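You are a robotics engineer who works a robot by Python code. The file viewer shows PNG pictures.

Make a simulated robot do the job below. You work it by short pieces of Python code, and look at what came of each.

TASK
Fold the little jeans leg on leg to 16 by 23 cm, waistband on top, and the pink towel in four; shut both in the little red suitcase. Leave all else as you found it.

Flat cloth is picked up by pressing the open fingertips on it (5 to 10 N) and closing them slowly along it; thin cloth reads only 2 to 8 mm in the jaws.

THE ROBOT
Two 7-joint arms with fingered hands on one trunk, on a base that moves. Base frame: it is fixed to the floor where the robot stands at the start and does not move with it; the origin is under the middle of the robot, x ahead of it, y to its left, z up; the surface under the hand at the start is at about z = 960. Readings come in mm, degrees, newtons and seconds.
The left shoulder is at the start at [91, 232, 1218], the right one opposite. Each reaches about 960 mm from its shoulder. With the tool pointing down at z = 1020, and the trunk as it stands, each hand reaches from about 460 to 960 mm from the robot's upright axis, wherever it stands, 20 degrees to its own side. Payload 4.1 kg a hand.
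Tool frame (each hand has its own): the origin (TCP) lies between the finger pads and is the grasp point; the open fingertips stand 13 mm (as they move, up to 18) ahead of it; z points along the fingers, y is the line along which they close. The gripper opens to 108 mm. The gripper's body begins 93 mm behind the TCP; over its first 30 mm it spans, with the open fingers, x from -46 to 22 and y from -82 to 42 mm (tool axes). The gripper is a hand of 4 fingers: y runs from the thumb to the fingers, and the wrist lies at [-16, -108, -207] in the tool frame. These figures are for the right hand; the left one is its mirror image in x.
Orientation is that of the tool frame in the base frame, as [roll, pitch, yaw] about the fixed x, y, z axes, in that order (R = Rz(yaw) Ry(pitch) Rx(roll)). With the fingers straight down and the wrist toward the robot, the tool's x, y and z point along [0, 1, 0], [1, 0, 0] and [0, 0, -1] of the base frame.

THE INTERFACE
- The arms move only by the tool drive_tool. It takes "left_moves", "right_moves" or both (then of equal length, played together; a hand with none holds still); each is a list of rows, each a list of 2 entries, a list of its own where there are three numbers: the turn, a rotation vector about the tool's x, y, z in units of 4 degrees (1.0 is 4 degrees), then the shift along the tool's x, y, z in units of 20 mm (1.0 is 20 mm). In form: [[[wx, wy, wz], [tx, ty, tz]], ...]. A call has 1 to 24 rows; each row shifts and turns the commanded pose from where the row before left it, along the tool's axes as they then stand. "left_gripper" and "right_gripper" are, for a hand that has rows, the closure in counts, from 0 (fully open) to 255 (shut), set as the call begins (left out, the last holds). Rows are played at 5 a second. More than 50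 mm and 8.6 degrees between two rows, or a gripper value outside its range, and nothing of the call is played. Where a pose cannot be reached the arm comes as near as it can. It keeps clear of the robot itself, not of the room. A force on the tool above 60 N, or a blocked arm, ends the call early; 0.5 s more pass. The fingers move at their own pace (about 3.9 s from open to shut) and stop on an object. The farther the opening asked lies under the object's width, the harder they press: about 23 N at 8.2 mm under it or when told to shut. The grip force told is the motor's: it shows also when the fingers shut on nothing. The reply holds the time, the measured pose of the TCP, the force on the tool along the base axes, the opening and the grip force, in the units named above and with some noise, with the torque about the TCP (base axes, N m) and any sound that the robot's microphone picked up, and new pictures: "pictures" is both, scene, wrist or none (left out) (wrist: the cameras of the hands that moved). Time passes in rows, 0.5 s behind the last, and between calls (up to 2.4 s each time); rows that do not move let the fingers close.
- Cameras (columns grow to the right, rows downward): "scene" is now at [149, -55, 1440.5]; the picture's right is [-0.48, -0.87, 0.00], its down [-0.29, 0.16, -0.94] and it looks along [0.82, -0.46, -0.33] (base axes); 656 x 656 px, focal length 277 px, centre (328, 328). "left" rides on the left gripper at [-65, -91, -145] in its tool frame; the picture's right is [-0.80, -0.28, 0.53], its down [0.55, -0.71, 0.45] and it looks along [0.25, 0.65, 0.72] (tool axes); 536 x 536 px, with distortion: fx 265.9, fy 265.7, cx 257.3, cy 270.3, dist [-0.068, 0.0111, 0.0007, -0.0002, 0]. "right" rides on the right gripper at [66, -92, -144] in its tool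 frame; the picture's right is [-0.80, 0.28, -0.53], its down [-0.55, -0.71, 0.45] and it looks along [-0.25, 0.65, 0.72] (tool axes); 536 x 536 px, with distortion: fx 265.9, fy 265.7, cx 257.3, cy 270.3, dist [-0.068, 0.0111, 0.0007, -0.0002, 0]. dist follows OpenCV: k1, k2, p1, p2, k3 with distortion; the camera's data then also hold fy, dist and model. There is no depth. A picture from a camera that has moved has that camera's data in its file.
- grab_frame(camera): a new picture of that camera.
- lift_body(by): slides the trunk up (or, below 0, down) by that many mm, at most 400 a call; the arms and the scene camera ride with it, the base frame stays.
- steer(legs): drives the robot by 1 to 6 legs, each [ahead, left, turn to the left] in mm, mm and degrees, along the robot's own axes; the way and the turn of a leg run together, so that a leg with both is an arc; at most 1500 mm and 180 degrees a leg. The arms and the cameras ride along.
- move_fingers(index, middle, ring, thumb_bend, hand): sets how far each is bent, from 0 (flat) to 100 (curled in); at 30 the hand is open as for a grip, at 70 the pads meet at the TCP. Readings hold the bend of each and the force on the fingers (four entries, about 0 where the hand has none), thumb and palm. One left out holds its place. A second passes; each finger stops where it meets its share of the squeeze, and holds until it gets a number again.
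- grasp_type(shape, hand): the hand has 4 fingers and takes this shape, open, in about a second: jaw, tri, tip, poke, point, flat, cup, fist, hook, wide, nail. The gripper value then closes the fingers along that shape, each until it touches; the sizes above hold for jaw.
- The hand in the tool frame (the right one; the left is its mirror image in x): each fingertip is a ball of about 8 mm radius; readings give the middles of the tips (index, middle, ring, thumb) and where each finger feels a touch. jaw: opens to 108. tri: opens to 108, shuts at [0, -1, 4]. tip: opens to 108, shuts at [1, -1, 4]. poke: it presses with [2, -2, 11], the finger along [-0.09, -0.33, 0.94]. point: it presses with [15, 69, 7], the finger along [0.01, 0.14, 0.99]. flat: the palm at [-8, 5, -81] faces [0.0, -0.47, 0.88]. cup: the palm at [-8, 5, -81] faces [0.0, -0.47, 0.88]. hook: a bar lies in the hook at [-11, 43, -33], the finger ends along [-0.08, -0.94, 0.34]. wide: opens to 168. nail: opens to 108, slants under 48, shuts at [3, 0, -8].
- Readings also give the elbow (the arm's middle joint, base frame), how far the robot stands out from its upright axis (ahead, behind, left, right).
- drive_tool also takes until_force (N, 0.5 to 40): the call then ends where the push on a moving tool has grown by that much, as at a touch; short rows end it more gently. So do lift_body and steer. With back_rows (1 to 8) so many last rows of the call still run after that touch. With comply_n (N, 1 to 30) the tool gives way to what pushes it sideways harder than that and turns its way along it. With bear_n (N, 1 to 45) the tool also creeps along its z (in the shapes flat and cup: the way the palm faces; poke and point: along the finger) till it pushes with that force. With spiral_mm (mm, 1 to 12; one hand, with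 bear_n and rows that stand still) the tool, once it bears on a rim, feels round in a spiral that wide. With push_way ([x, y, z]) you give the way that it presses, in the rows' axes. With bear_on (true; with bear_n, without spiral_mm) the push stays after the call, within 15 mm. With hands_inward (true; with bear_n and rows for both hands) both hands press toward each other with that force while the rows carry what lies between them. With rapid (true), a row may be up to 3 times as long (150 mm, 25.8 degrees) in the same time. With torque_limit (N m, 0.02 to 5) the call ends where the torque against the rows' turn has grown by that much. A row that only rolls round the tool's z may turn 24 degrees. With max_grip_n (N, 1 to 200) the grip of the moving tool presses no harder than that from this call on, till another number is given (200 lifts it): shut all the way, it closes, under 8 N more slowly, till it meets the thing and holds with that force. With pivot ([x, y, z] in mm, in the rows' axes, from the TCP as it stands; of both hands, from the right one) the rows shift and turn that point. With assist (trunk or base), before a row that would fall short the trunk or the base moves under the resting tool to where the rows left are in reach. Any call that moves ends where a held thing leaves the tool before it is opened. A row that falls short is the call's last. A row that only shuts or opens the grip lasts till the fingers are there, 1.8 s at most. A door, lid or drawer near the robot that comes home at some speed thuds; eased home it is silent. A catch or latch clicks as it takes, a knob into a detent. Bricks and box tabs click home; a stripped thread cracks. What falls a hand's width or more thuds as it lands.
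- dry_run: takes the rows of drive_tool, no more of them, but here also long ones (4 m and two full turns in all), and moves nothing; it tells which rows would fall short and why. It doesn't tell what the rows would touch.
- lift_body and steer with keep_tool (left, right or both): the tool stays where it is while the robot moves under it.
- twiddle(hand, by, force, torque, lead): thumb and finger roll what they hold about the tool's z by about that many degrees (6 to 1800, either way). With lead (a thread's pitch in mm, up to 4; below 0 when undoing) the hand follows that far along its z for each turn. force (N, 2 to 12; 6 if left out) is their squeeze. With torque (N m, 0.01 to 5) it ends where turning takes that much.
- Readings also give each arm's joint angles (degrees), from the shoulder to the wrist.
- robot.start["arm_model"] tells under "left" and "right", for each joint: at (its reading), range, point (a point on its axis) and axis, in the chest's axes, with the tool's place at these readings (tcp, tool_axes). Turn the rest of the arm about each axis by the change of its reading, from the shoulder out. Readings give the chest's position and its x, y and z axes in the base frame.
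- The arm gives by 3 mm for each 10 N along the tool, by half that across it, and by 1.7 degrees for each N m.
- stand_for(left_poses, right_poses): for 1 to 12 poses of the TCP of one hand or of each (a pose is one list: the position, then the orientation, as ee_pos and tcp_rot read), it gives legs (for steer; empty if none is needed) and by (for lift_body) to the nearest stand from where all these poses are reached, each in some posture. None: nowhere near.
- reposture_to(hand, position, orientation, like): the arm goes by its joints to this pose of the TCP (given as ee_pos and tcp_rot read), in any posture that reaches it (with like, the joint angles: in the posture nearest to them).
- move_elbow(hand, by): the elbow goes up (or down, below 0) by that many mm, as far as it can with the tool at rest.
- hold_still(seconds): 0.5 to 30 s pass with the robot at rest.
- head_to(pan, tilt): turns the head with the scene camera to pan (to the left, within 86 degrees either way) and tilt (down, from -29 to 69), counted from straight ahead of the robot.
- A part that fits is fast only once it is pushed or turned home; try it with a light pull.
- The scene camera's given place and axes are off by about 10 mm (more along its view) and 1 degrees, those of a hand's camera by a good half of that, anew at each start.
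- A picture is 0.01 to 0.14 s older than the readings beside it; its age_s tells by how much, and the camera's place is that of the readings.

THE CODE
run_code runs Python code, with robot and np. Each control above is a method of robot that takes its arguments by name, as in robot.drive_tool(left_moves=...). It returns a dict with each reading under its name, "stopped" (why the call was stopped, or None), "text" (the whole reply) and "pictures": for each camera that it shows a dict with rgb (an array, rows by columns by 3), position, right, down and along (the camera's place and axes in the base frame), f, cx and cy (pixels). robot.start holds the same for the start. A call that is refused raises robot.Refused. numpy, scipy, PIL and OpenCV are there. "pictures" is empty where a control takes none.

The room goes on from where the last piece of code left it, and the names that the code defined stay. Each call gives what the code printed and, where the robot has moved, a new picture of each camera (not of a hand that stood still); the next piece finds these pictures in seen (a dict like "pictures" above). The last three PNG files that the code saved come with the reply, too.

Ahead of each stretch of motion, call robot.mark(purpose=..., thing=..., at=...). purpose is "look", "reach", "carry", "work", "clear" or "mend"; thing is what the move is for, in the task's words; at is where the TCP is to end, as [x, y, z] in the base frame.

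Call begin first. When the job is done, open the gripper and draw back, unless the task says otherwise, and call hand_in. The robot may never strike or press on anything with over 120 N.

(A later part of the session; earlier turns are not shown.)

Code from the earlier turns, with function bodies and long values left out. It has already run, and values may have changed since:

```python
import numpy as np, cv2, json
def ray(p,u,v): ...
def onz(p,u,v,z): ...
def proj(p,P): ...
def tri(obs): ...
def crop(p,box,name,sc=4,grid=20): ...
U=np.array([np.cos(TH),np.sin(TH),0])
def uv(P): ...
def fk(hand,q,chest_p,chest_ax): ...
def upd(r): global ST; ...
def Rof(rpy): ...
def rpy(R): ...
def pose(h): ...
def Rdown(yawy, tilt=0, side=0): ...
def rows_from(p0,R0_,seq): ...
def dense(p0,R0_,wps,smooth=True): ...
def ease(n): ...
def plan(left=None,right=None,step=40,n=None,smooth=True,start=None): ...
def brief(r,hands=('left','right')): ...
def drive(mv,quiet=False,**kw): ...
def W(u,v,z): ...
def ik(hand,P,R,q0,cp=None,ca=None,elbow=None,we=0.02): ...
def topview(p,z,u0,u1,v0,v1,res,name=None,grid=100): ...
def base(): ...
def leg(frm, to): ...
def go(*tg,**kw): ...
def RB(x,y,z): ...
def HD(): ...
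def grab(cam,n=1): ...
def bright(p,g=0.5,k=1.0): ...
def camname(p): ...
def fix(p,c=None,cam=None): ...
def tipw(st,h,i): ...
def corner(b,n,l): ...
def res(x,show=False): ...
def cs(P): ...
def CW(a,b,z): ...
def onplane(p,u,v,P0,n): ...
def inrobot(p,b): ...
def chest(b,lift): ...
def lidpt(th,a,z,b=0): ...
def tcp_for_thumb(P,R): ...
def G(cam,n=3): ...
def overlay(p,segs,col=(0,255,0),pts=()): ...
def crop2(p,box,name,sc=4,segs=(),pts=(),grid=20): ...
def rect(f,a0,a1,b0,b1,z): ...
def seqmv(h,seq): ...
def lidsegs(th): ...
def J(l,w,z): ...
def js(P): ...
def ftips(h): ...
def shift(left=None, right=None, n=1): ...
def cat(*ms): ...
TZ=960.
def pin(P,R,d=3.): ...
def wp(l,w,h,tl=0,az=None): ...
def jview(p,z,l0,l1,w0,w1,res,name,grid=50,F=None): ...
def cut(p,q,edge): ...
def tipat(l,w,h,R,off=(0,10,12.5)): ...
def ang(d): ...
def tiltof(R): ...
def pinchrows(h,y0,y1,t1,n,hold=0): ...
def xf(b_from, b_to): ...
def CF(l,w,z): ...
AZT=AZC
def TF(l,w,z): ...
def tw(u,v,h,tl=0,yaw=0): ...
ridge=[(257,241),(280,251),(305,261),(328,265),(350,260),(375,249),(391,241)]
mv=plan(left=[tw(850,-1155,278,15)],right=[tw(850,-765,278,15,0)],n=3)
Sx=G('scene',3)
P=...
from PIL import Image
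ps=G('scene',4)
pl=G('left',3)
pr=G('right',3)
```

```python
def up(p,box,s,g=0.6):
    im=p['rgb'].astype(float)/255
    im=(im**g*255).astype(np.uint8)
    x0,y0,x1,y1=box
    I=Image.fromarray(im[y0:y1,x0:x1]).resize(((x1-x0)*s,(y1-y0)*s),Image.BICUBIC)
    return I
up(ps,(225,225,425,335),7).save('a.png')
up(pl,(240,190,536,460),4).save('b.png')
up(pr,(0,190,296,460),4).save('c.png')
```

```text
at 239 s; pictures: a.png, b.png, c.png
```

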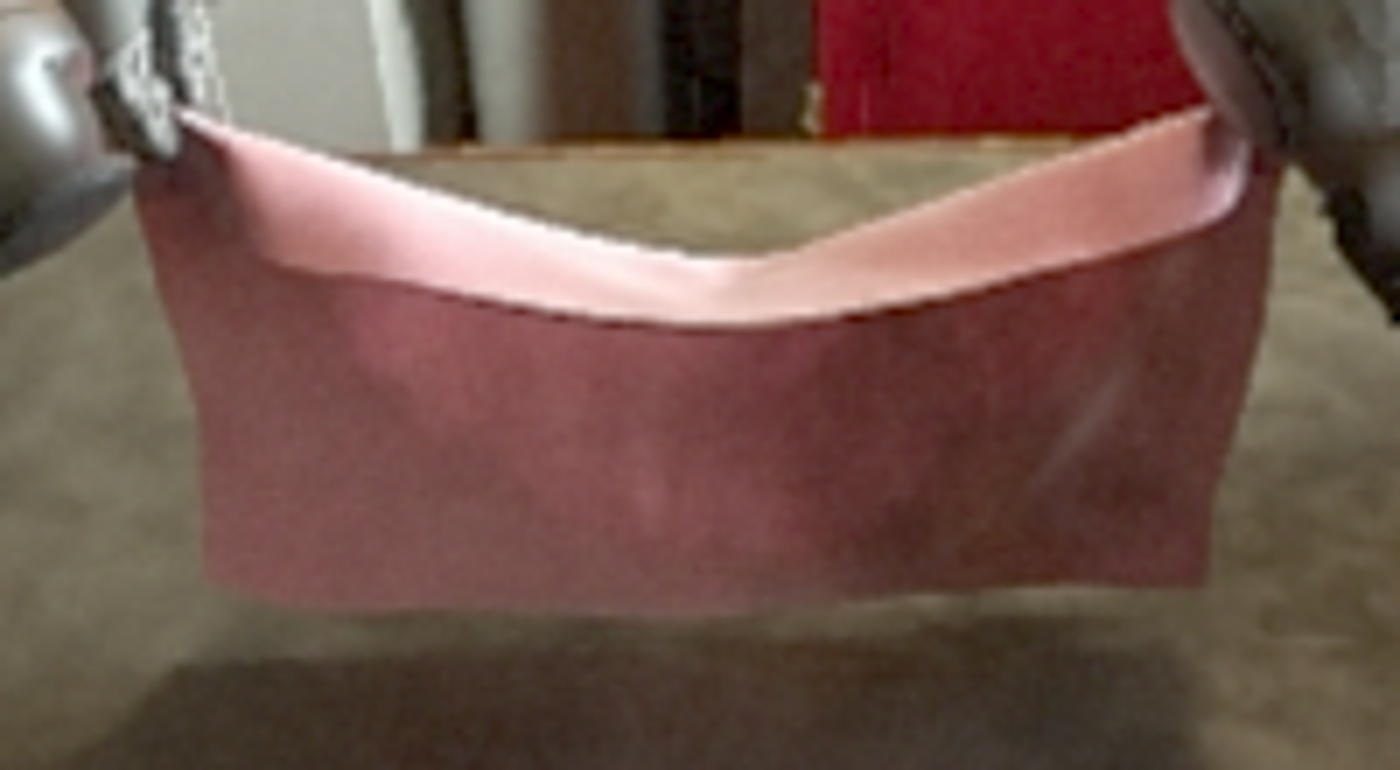

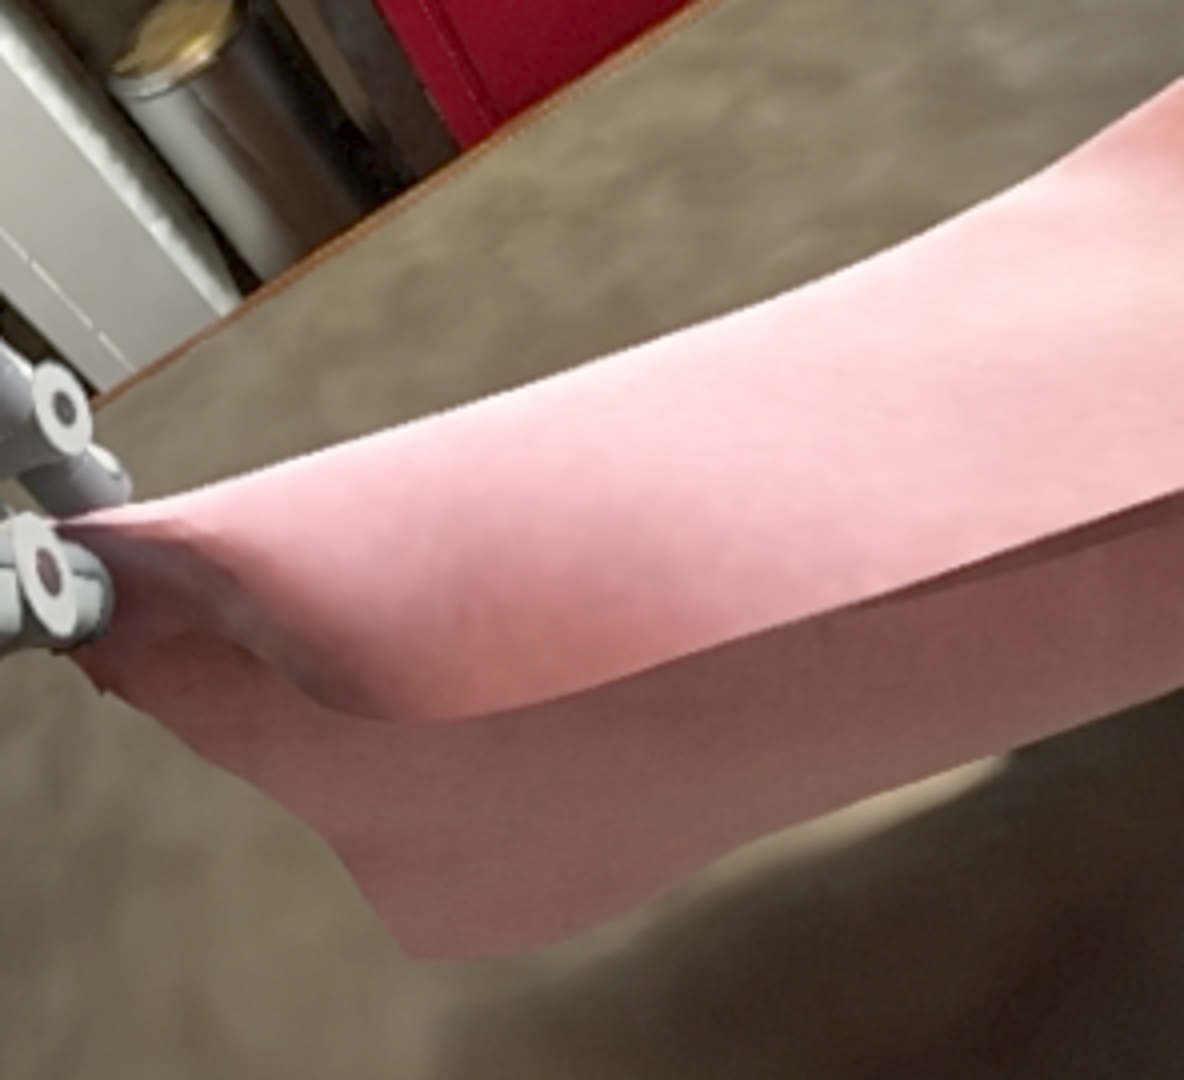

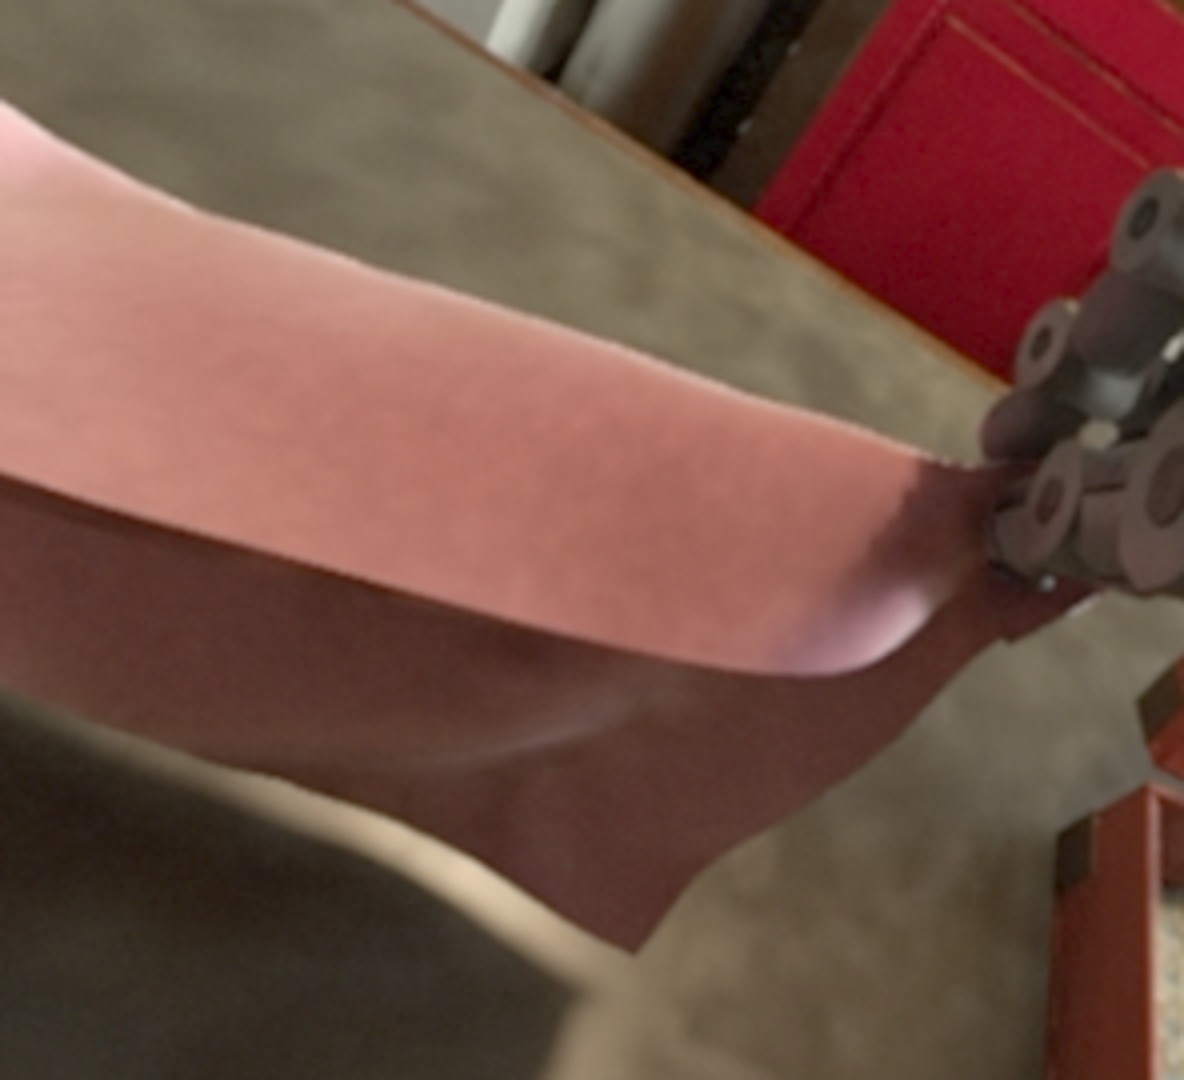

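```python
def S(x,y): return (ps,225+x/7-.5,225+y/7-.5)
def Lp(x,y): return (pl,240+x/4-.5,190+y/4-.5)
def Rp(x,y): return (pr,x/4-.5,190+y/4-.5)
for nm,o in (('BL',[S(207,580),Lp(412,958)]),('BR',[S(1207,587),Rp(635,953)])):
    X,e=tri(o);print(nm,uv(X).round(0),np.round(e,1))
from scipy.interpolate import interp1d
def curve3(A,B):
    # A: list of obs in scene ; B: polyline obs in hand cam
    pb=B[0][0];pts=np.array([b[1:] for b in B]);t=np.linspace(0,len(pts)-1,400);q=interp1d(np.arange(len(pts)),pts,axis=0)(t)
    for a in A:
        best=min(((tri([a,(pb,*x)])) for x in q),key=lambda r:r[1][0])
        print(uv(best[0]).round(0),np.round(best[1],1))
print('flap left')
curve3([S(300,272),S(400,283),S(500,302),S(600,320)],[Lp(260,650),Lp(330,708),Lp(400,720),Lp(500,708),Lp(700,652),Lp(900,588),Lp(1184,488)])
print('ridge left')
curve3([S(300,145),S(400,180),S(500,212),S(600,240)],[Lp(160,505),Lp(400,425),Lp(600,360),Lp(800,290),Lp(1000,195),Lp(1184,75)])
print('flap right')
curve3([S(1200,225),S(1100,255),S(1000,283),S(900,308)],[Rp(920,620),Rp(870,665),Rp(800,676),Rp(700,666),Rp(500,615),Rp(250,545),Rp(0,470)])
print('ridge right')
curve3([S(1150,122),S(1050,160),S(950,195),S(850,230)],[Rp(950,465),Rp(800,410),Rp(600,338),Rp(400,275),Rp(200,210),Rp(100,160),Rp(0,100)])
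print('bottom left')
curve3([S(300,607),S(400,607),S(500,610),S(600,612)],[Lp(412,958),Lp(520,953),Lp(640,905),Lp(750,843),Lp(900,790),Lp(1000,752),Lp(1184,685)])
print('bottom right')
curve3([S(1100,583),S(1000,588),S(900,594),S(800,603)],[Rp(635,953),Rp(500,878),Rp(400,820),Rp(280,778),Rp(150,745),Rp(0,690)])
```

```text
BL [  830. -1195.   979.] [0.3 0.3]
BR [ 841. -736.  973.] [1.3 1.3]
flap left
[  883. -1106.  1191.] [0. 0.]
[  892. -1069.  1192.] [0. 0.]
[  895. -1034.  1185.] [0.1 0.1]
[  888. -1002.  1167.] [4. 4.]
ridge left
[  845. -1106.  1218.] [0.1 0.1]
[  834. -1074.  1195.] [0. 0.]
[  826. -1039.  1174.] [0. 0.]
[  816. -1002.  1153.] [0. 0.]
flap right
[ 870. -780. 1194.] [0. 0.]
[ 882. -818. 1191.] [0. 0.]
[ 886. -853. 1182.] [0. 0.]
[ 891. -890. 1176.] [0. 0.]
ridge right
[ 841. -798. 1218.] [0. 0.]
[ 822. -828. 1189.] [0.1 0.1]
[ 812. -864. 1168.] [0. 0.]
[ 805. -902. 1148.] [0. 0.]
bottom left
[  838. -1153.   969.] [0. 0.]
[  838. -1107.   967.] [0.1 0.1]
[  837. -1061.   963.] [0. 0.]
[  843. -1014.   967.] [0.1 0.1]
bottom right
[ 837. -783.  973.] [0. 0.]
[ 831. -828.  965.] [0.1 0.1]
[ 840. -875.  972.] [0.1 0.1]
[ 847. -922.  975.] [0. 0.]
at 239 s; pictures: none, as the robot has not moved
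```

```python
VL,VR=-1168,-754
mvA=plan(left=[tw(930,-1160,303,14),tw(1055,VL,303,10)],right=[tw(930,-760,303,14),tw(1055,VR,303,10)],n=11)
print(robot.dry_run(**mvA)['text'])
st={'left':tw(1055,VL,303,10),'right':tw(1055,VR,303,10)}
wpB=[(1020,268,8),(940,205,5),(860,140,2),(795,80,0)]
mvB=plan(left=[tw(u,VL,h,t) for u,h,t in wpB],right=[tw(u,VR,h,t) for u,h,t in wpB],n=13,start=st)
print(robot.dry_run(**cat(mvA,mvB))['text'])
```

```text
left hand would fall short: row 10, 11 (row 10: joint 4, 6 at its end (1 is at the shoulder); short by 4.0 mm and 0.0 degrees; another posture of the arm reaches the last pose; with assist the robot looks for a place from which the rows are in reach)
right hand would fall short: row 10, 11 (row 10: joint 4, 6 at its end (1 is at the shoulder); short by 4.0 mm and 0.0 degrees; another posture of the arm reaches the last pose; with assist the robot looks for a place from which the rows are in reach)
left fingertips at the last pose, as now bent (base frame): [[574.0, -1453.0, 1261.0], [566.0, -1472.0, 1262.0], [567.0, -1492.0, 1266.0], [584.0, -1467.0, 1260.0]]
right fingertips at the last pose, as now bent (base frame): [[713.0, -1083.0, 1261.0], [723.0, -1064.0, 1261.0], [731.0, -1051.0, 1265.0], [730.0, -1081.0, 1260.0]]
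left hand would fall short: row 10, 11 (row 10: joint 4, 6 at its end (1 is at the shoulder); short by 4.0 mm and 0.0 degrees; another posture of the arm reaches the last pose; with assist the robot looks for a place from which the rows are in reach)
right hand would fall short: row 10, 11 (row 10: joint 4, 6 at its end (1 is at the shoulder); short by 4.0 mm and 0.0 degrees; another posture of the arm reaches the last pose; with assist the robot looks for a place from which the rows are in reach)
left fingertips at the last pose, as now bent (base frame): [[331.0, -1361.0, 1038.0], [322.0, -1380.0, 1038.0], [322.0, -1400.0, 1043.0], [340.0, -1375.0, 1039.0]]
right fingertips at the last pose, as now bent (base frame): [[470.0, -992.0, 1038.0], [479.0, -973.0, 1038.0], [487.0, -960.0, 1043.0], [487.0, -990.0, 1039.0]]
at 239 s; pictures: scene
```

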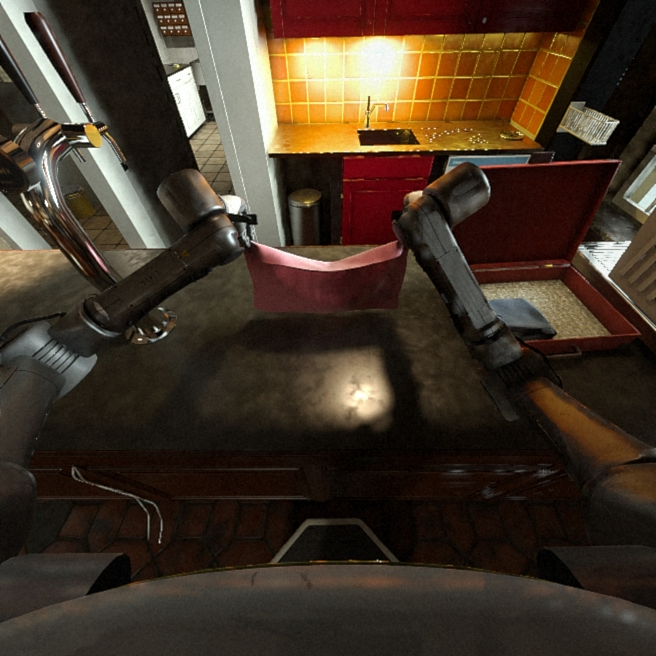

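```python
mvA=plan(left=[tw(920,-1160,300,14),tw(1030,VL,300,11)],right=[tw(920,-760,300,14),tw(1030,VR,300,11)],n=10)
t=robot.dry_run(**mvA)['text'];print(t[:400])
st={'left':tw(1030,VL,300,11),'right':tw(1030,VR,300,11)}
wpB=[(995,268,8),(915,205,5),(835,140,2),(770,80,0)]
mvB=plan(left=[tw(u,VL,h,t) for u,h,t in wpB],right=[tw(u,VR,h,t) for u,h,t in wpB],n=13,start=st)
t2=robot.dry_run(**cat(mvA,mvB))['text'];print(t2[:400])
if 'short' not in t:
    robot.mark(purpose='work',thing='the pink towel',at=list(map(float,tw(1030,VR,300,11)[0])))
    r=drive(mvA)
    ps=G('scene',4);pl=G('left',2);pr=G('right',2)
    up(ps,(190,240,470,420),5).save('a.png')
```

```text
every row is in reach
left fingertips at the last pose, as now bent (base frame): [[551.0, -1444.0, 1259.0], [543.0, -1463.0, 1259.0], [544.0, -1483.0, 1263.0], [560.0, -1458.0, 1257.0]]
right fingertips at the last pose, as now bent (base frame): [[690.0, -1074.0, 1259.0], [699.0, -1055.0, 1258.0], [708.0, -1043.0, 1263.0], [707.0, -1072.0, 1257.0]]
every row is in reach
left fingertips at the last pose, as now bent (base frame): [[307.0, -1352.0, 1038.0], [299.0, -1371.0, 1038.0], [299.0, -1391.0, 1043.0], [317.0, -1366.0, 1039.0]]
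right fingertips at the last pose, as now bent (base frame): [[446.0, -984.0, 1038.0], [455.0, -965.0, 1038.0], [463.0, -952.0, 1043.0], [463.0, -981.0, 1039.0]]
t 241.6 stopped: None base [1152.5, -1451.6, 159.3] out [600.0, 290.0, 580.0, 490.0]
  left uv [ 1030.1 -1168.7  1262.7] rot [168.8, -0.3, -110.6] F [-0.5, 0.4, 0.2] w 0.0 gf 23.1 ff [0.0, 0.0, 0.0, 0.0, 0.0, 0.0] q [40.7, 52.1, -33.7, 143.7, 31.6, -104.0, 67.5] elb [ 1274. -1455.  1262.]
  right uv [1030.8 -754.3 1263. ] rot [168.9, -0.1, -110.8] F [-0.6, -0.1, -1.0] w 0.0 gf 23.2 ff [0.1, 0.1, 0.0, 0.0, 0.0, 0.0] q [36.8, 33.9, -24.4, 141.8, 21.7, -115.7, 52.2] elb [1262. -541. 1181.]
  >> left joints allow a turn about the tool's z of: [260.0, -70.0]
  >> right joints allow a turn about the tool's z of: [70.0, -260.0]
at 243 s; pictures: scene, right, left, a.png
```

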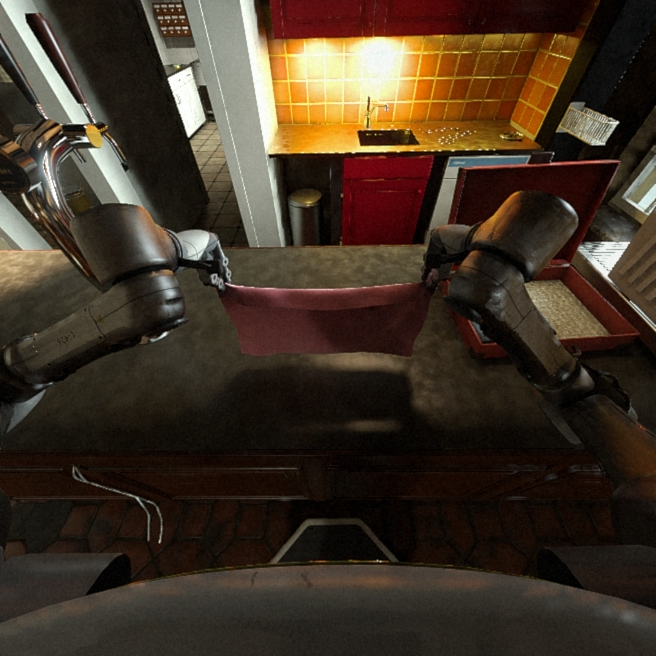

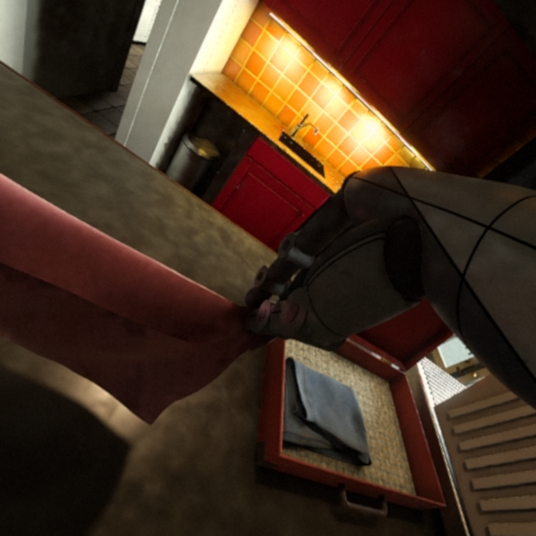

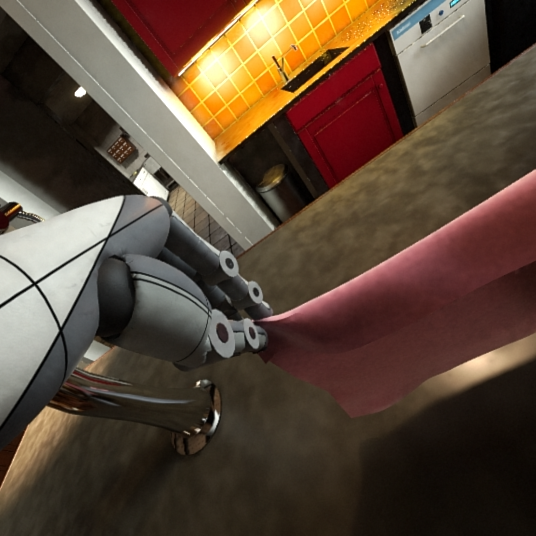

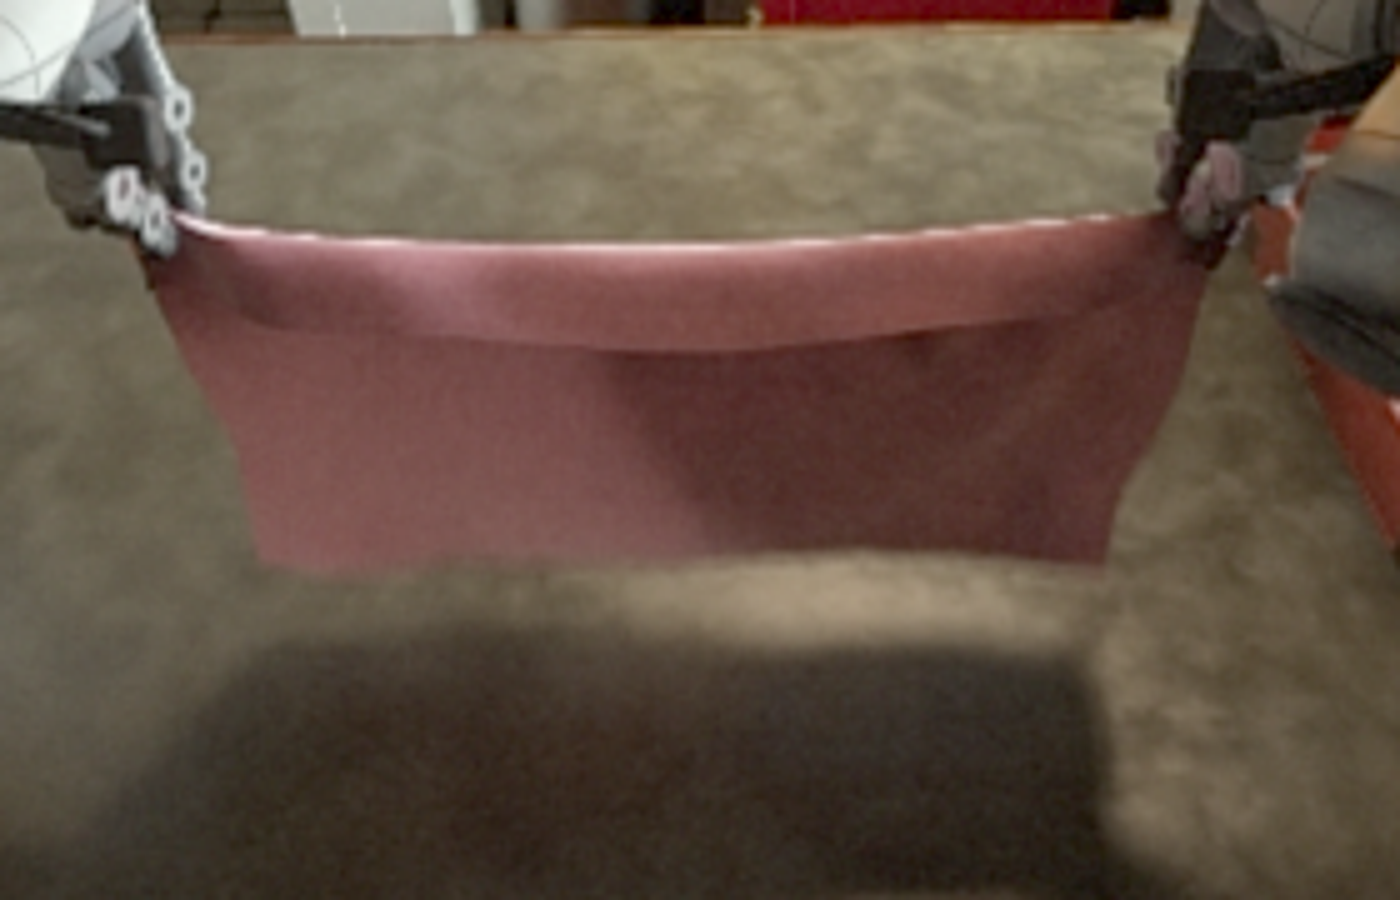

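```python
pl=G('left',5);pr=G('right',5)
up(pl,(240,160,536,460),4,0.55).save('b.png')
up(pr,(0,160,296,460),4,0.45).save('c.png')
```

```text
at 247 s; pictures: b.png, c.png
```

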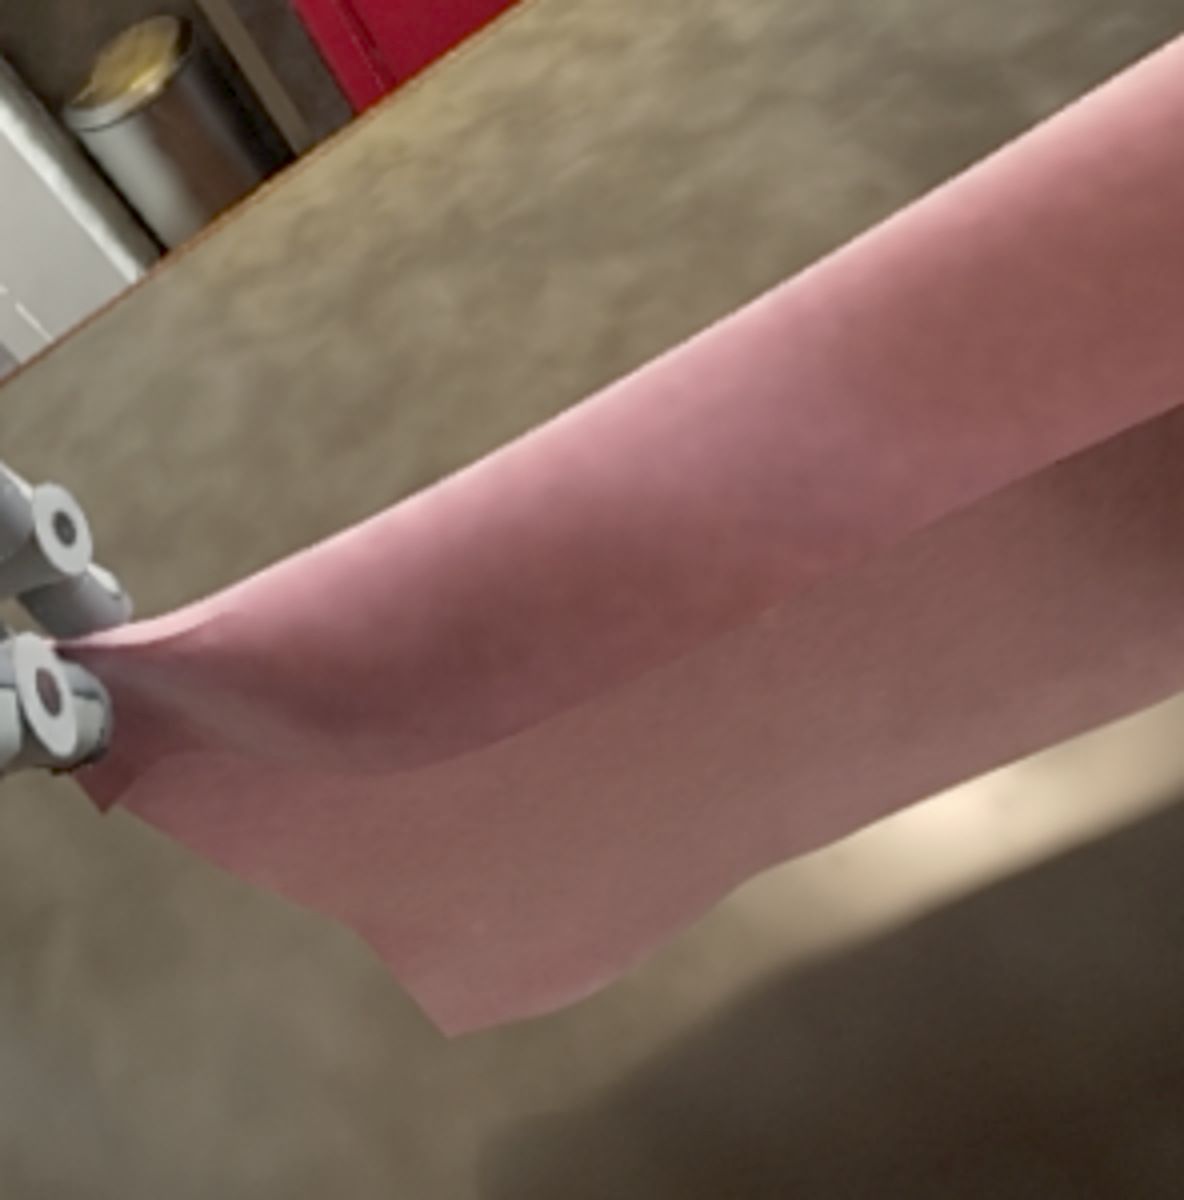

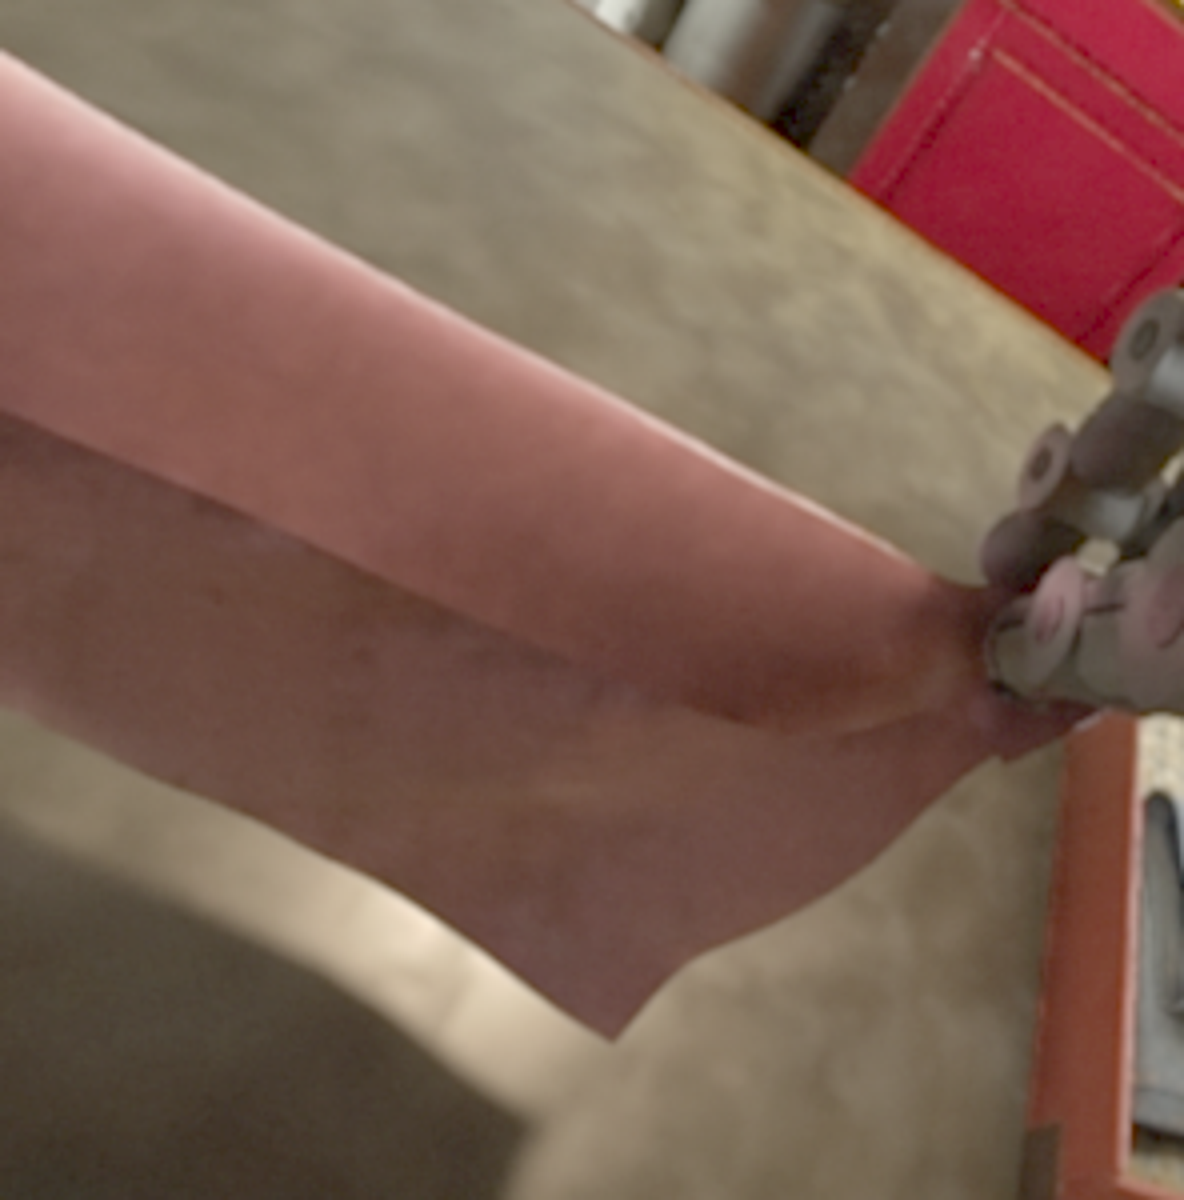

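```python
ps=G('scene',4)
def S(x,y): return (ps,190+x/5-.5,240+y/5-.5)
def Lp(x,y): return (pl,240+x/4-.5,160+y/4-.5)
def Rp(x,y): return (pr,x/4-.5,160+y/4-.5)
for nm,o in (('BL',[S(260,567),Lp(448,1036)]),('BR',[S(1106,565),Rp(613,1042)]),('TL',[S(150,288),Lp(105,812)])):
    X,e=tri(o);print(nm,uv(X).round(0),np.round(e,1))
print('flap left')
curve3([S(300,328),S(400,335),S(500,342),S(600,349)],[Lp(200,755),Lp(300,770),Lp(380,775),Lp(500,738),Lp(700,645),Lp(900,540),Lp(1050,463),Lp(1184,405)])
print('ridge left')
curve3([S(300,232),S(400,238),S(500,242),S(600,243)],[Lp(200,600),Lp(400,500),Lp(600,390),Lp(800,270),Lp(1000,148),Lp(1184,33)])
print('flap right')
curve3([S(1050,318),S(950,328),S(850,340),S(780,347)],[Rp(900,720),Rp(780,732),Rp(700,708),Rp(500,632),Rp(300,540),Rp(150,472),Rp(0,412)])
print('ridge right')
curve3([S(1050,220),S(950,228),S(850,236),S(780,240)],[Rp(930,572),Rp(800,495),Rp(600,388),Rp(400,282),Rp(200,168),Rp(0,48)])
print('bottom left')
curve3([S(330,575),S(430,560),S(530,563),S(630,567)],[Lp(448,1036),Lp(560,1003),Lp(650,948),Lp(750,878),Lp(900,812),Lp(1050,745),Lp(1184,690)])
print('bottom right')
curve3([S(1030,558),S(930,550),S(830,553),S(760,558)],[Rp(613,1042),Rp(500,960),Rp(380,882),Rp(250,817),Rp(130,760),Rp(0,705)])
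up(ps,(190,240,470,420),5).save('a.png')
```

```text
BL [ 1018. -1197.   992.] [0.4 0.4]
BR [1038. -739. 1009.] [1.6 1.6]
TL [ 1029. -1185.  1215.] [0.3 0.3]
flap left
[ 1052. -1117.  1213.] [0. 0.]
[ 1054. -1076.  1210.] [0.1 0.1]
[ 1053. -1035.  1203.] [0. 0.]
[1049. -995. 1191.] [1.7 1.7]
ridge left
[ 1012. -1120.  1230.] [0. 0.]
[ 1013. -1078.  1227.] [0. 0.]
[ 1010. -1037.  1220.] [0. 0.]
[1010. -994. 1219.] [0. 0.]
flap right
[1038. -801. 1197.] [0.1 0.1]
[1045. -845. 1198.] [0.1 0.1]
[1046. -887. 1194.] [0. 0.]
[1045. -916. 1187.] [1.5 1.5]
ridge right
[ 980. -791. 1201.] [0. 0.]
[ 983. -837. 1200.] [0. 0.]
[ 989. -883. 1202.] [0. 0.]
[ 991. -915. 1202.] [0. 0.]
bottom left
[ 1022. -1158.   990.] [0. 0.]
[ 1019. -1102.   997.] [0.1 0.1]
[ 1016. -1048.   989.] [0. 0.]
[1019. -993.  987.] [0.1 0.1]
bottom right
[1029. -775. 1004.] [0.1 0.1]
[1021. -828. 1002.] [0. 0.]
[1020. -882.  999.] [0. 0.]
[1020. -920.  996.] [0.1 0.1]
at 250 s; pictures: a.png
```

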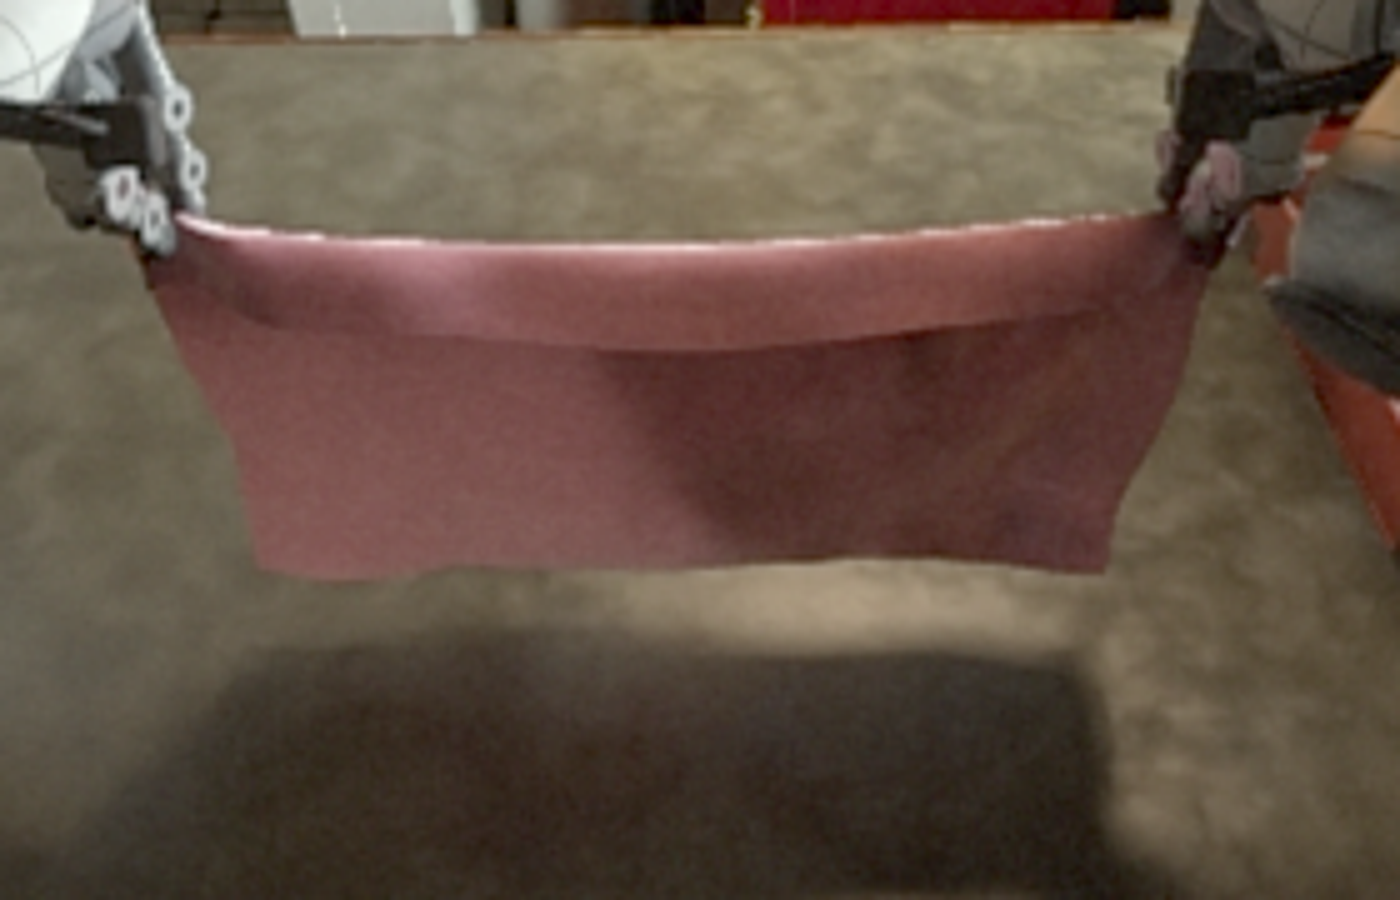

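```python
wpB=[(1000,268,8),(915,203,5),(830,135,2),(760,78,0)]
mvB=plan(left=[tw(u,VL,h,t) for u,h,t in wpB],right=[tw(u,VR,h,t) for u,h,t in wpB],n=14)
t=robot.dry_run(**mvB)['text'];print(t[:200])
if 'short' not in t:
    robot.mark(purpose='work',thing='the pink towel',at=list(map(float,tw(760,VR,78,0)[0])))
    r=drive(mvB)
    ps=G('scene',4)
    jview(bright(ps,.6),TZ+1,650,1280,680,1080,0.5,'a.png',F=TF)
```

```text
every row is in reach
left fingertips at the last pose, as now bent (base frame): [[300.0, -1347.0, 1036.0], [292.0, -1367.0, 1036.0], [292.0, -1386.0, 1041.0], [309.0, -1362.0, 1037.0]]
right fingert
t 256.0 stopped: None base [1152.5, -1451.6, 159.3] out [880.0, 290.0, 450.0, 410.0]
  left uv [  760.6 -1166.8  1040.8] rot [180.0, 0.1, -111.0] F [1.6, -1.4, 0.8] w 0.0 gf 23.5 ff [0.0, 0.1, 0.1, 0.0, 0.1, 0.0] q [52.5, 30.4, -46.9, 68.4, 32.7, -61.7, 43.2] elb [ 1189. -1317.  1238.]
  right uv [ 760.4 -755.  1040.8] rot [-179.9, -0.1, -110.0] F [0.8, -0.7, 0.7] w 0.0 gf 22.6 ff [0.1, 0.1, 0.0, 0.0, 0.0, 0.0] q [49.4, 22.4, -33.6, 66.1, 24.1, -66.2, 34.7] elb [1196. -633. 1208.]
  >> left joints allow a turn about the tool's z of: [60.0, -70.0]
  >> right joints allow a turn about the tool's z of: [70.0, -60.0]
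at 257 s; pictures: scene, right, left, a.png
```

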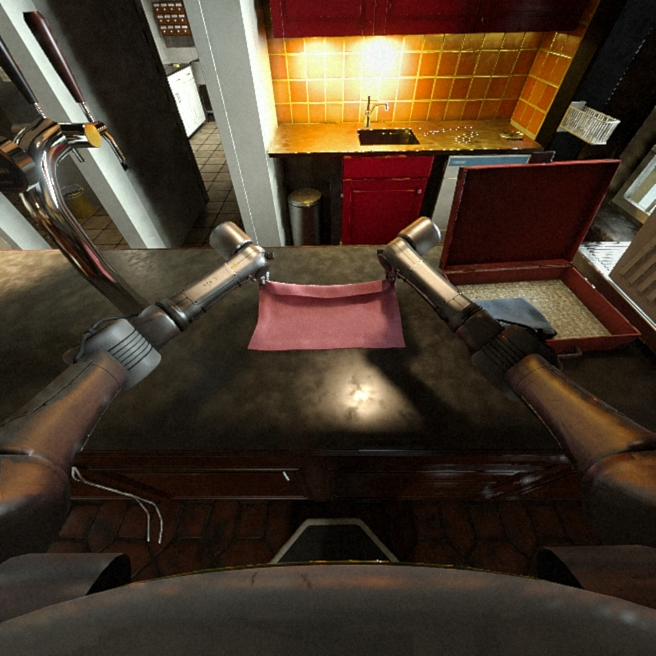

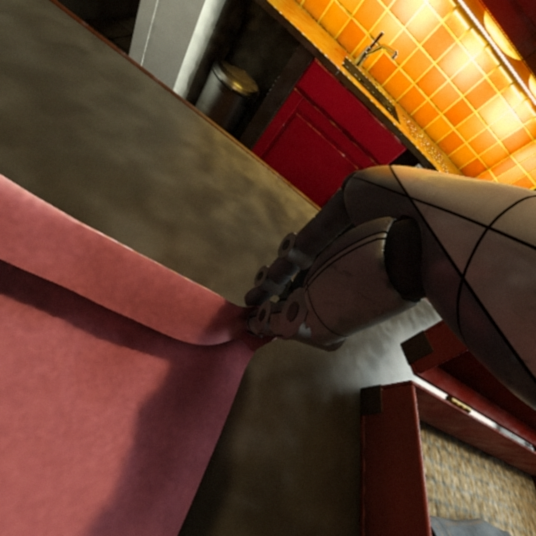

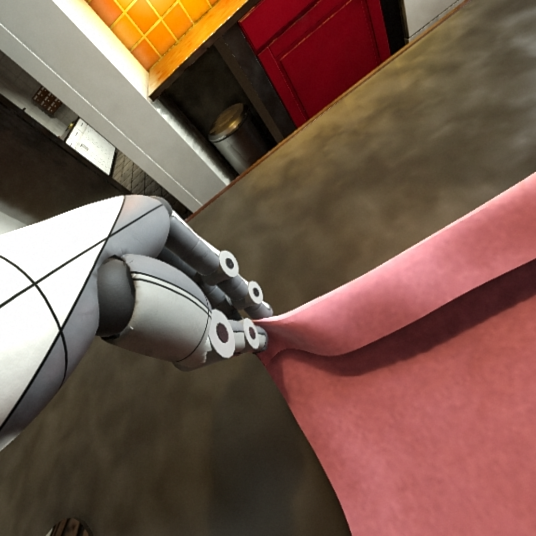

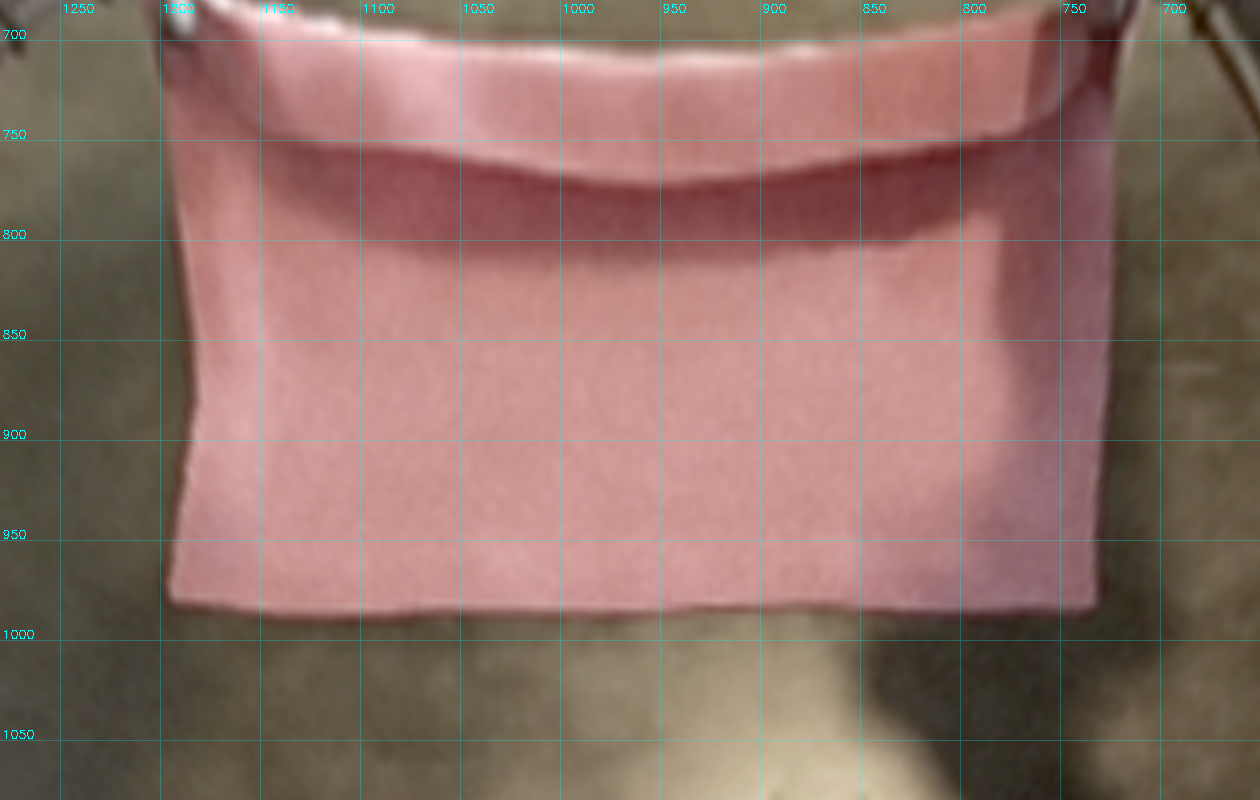

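```python
wpC=[(800,93,-5),(850,100,-13),(897,84,-22)]
VL,VR=-1169,-753
mvC=plan(left=[tw(u,VL,h,t) for u,h,t in wpC],right=[tw(u,VR,h,t) for u,h,t in wpC],n=9)
t=robot.dry_run(**mvC)['text'];print(t[:100])
if 'short' not in t:
    robot.mark(purpose='work',thing='the pink towel',at=list(map(float,tw(932,VR,18,-15)[0])))
    r=drive(mvC)
    ps=G('scene',4);pl=G('left',3);pr=G('right',3)
    jview(bright(ps,.6),TZ+1,650,1280,680,1080,0.5,'a.png',F=TF)
    Image.fromarray(np.hstack([bright(pl,.6)['rgb'],bright(pr,.6)['rgb']])).resize((1608,804),Image.BICUBIC).save('w.png')
```

```text
every row is in reach
left fingertips at the last pose, as now bent (base frame): [[428.0, -1398.0, 
t 261.7 stopped: None base [1152.5, -1451.6, 159.3] out [770.0, 290.0, 490.0, 440.0]
  left uv [  896.5 -1168.3  1046.9] rot [-158.0, 0.1, -110.8] F [-1.9, 0.2, 0.9] w 0.0 gf 23.0 ff [0.0, 0.0, 0.2, 0.1, 0.1, 0.0] q [48.2, 37.0, -44.2, 88.5, 48.3, -88.3, 46.4] elb [ 1214. -1363.  1236.]
  right uv [ 895.8 -753.6 1046.4] rot [-158.2, 0.1, -111.1] F [-0.8, -0.5, -0.8] w 0.0 gf 23.5 ff [0.1, 0.0, 0.0, 0.1, 0.0, 0.0] q [43.5, 25.9, -30.4, 86.0, 35.4, -96.8, 38.2] elb [1224. -601. 1186.]
  >> left joints allow a turn about the tool's z of: [90.0, -100.0]
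  >> right joints allow a turn about the tool's z of: [50.0, -90.0]
at 263 s; pictures: scene, right, left, a.png, w.png
```

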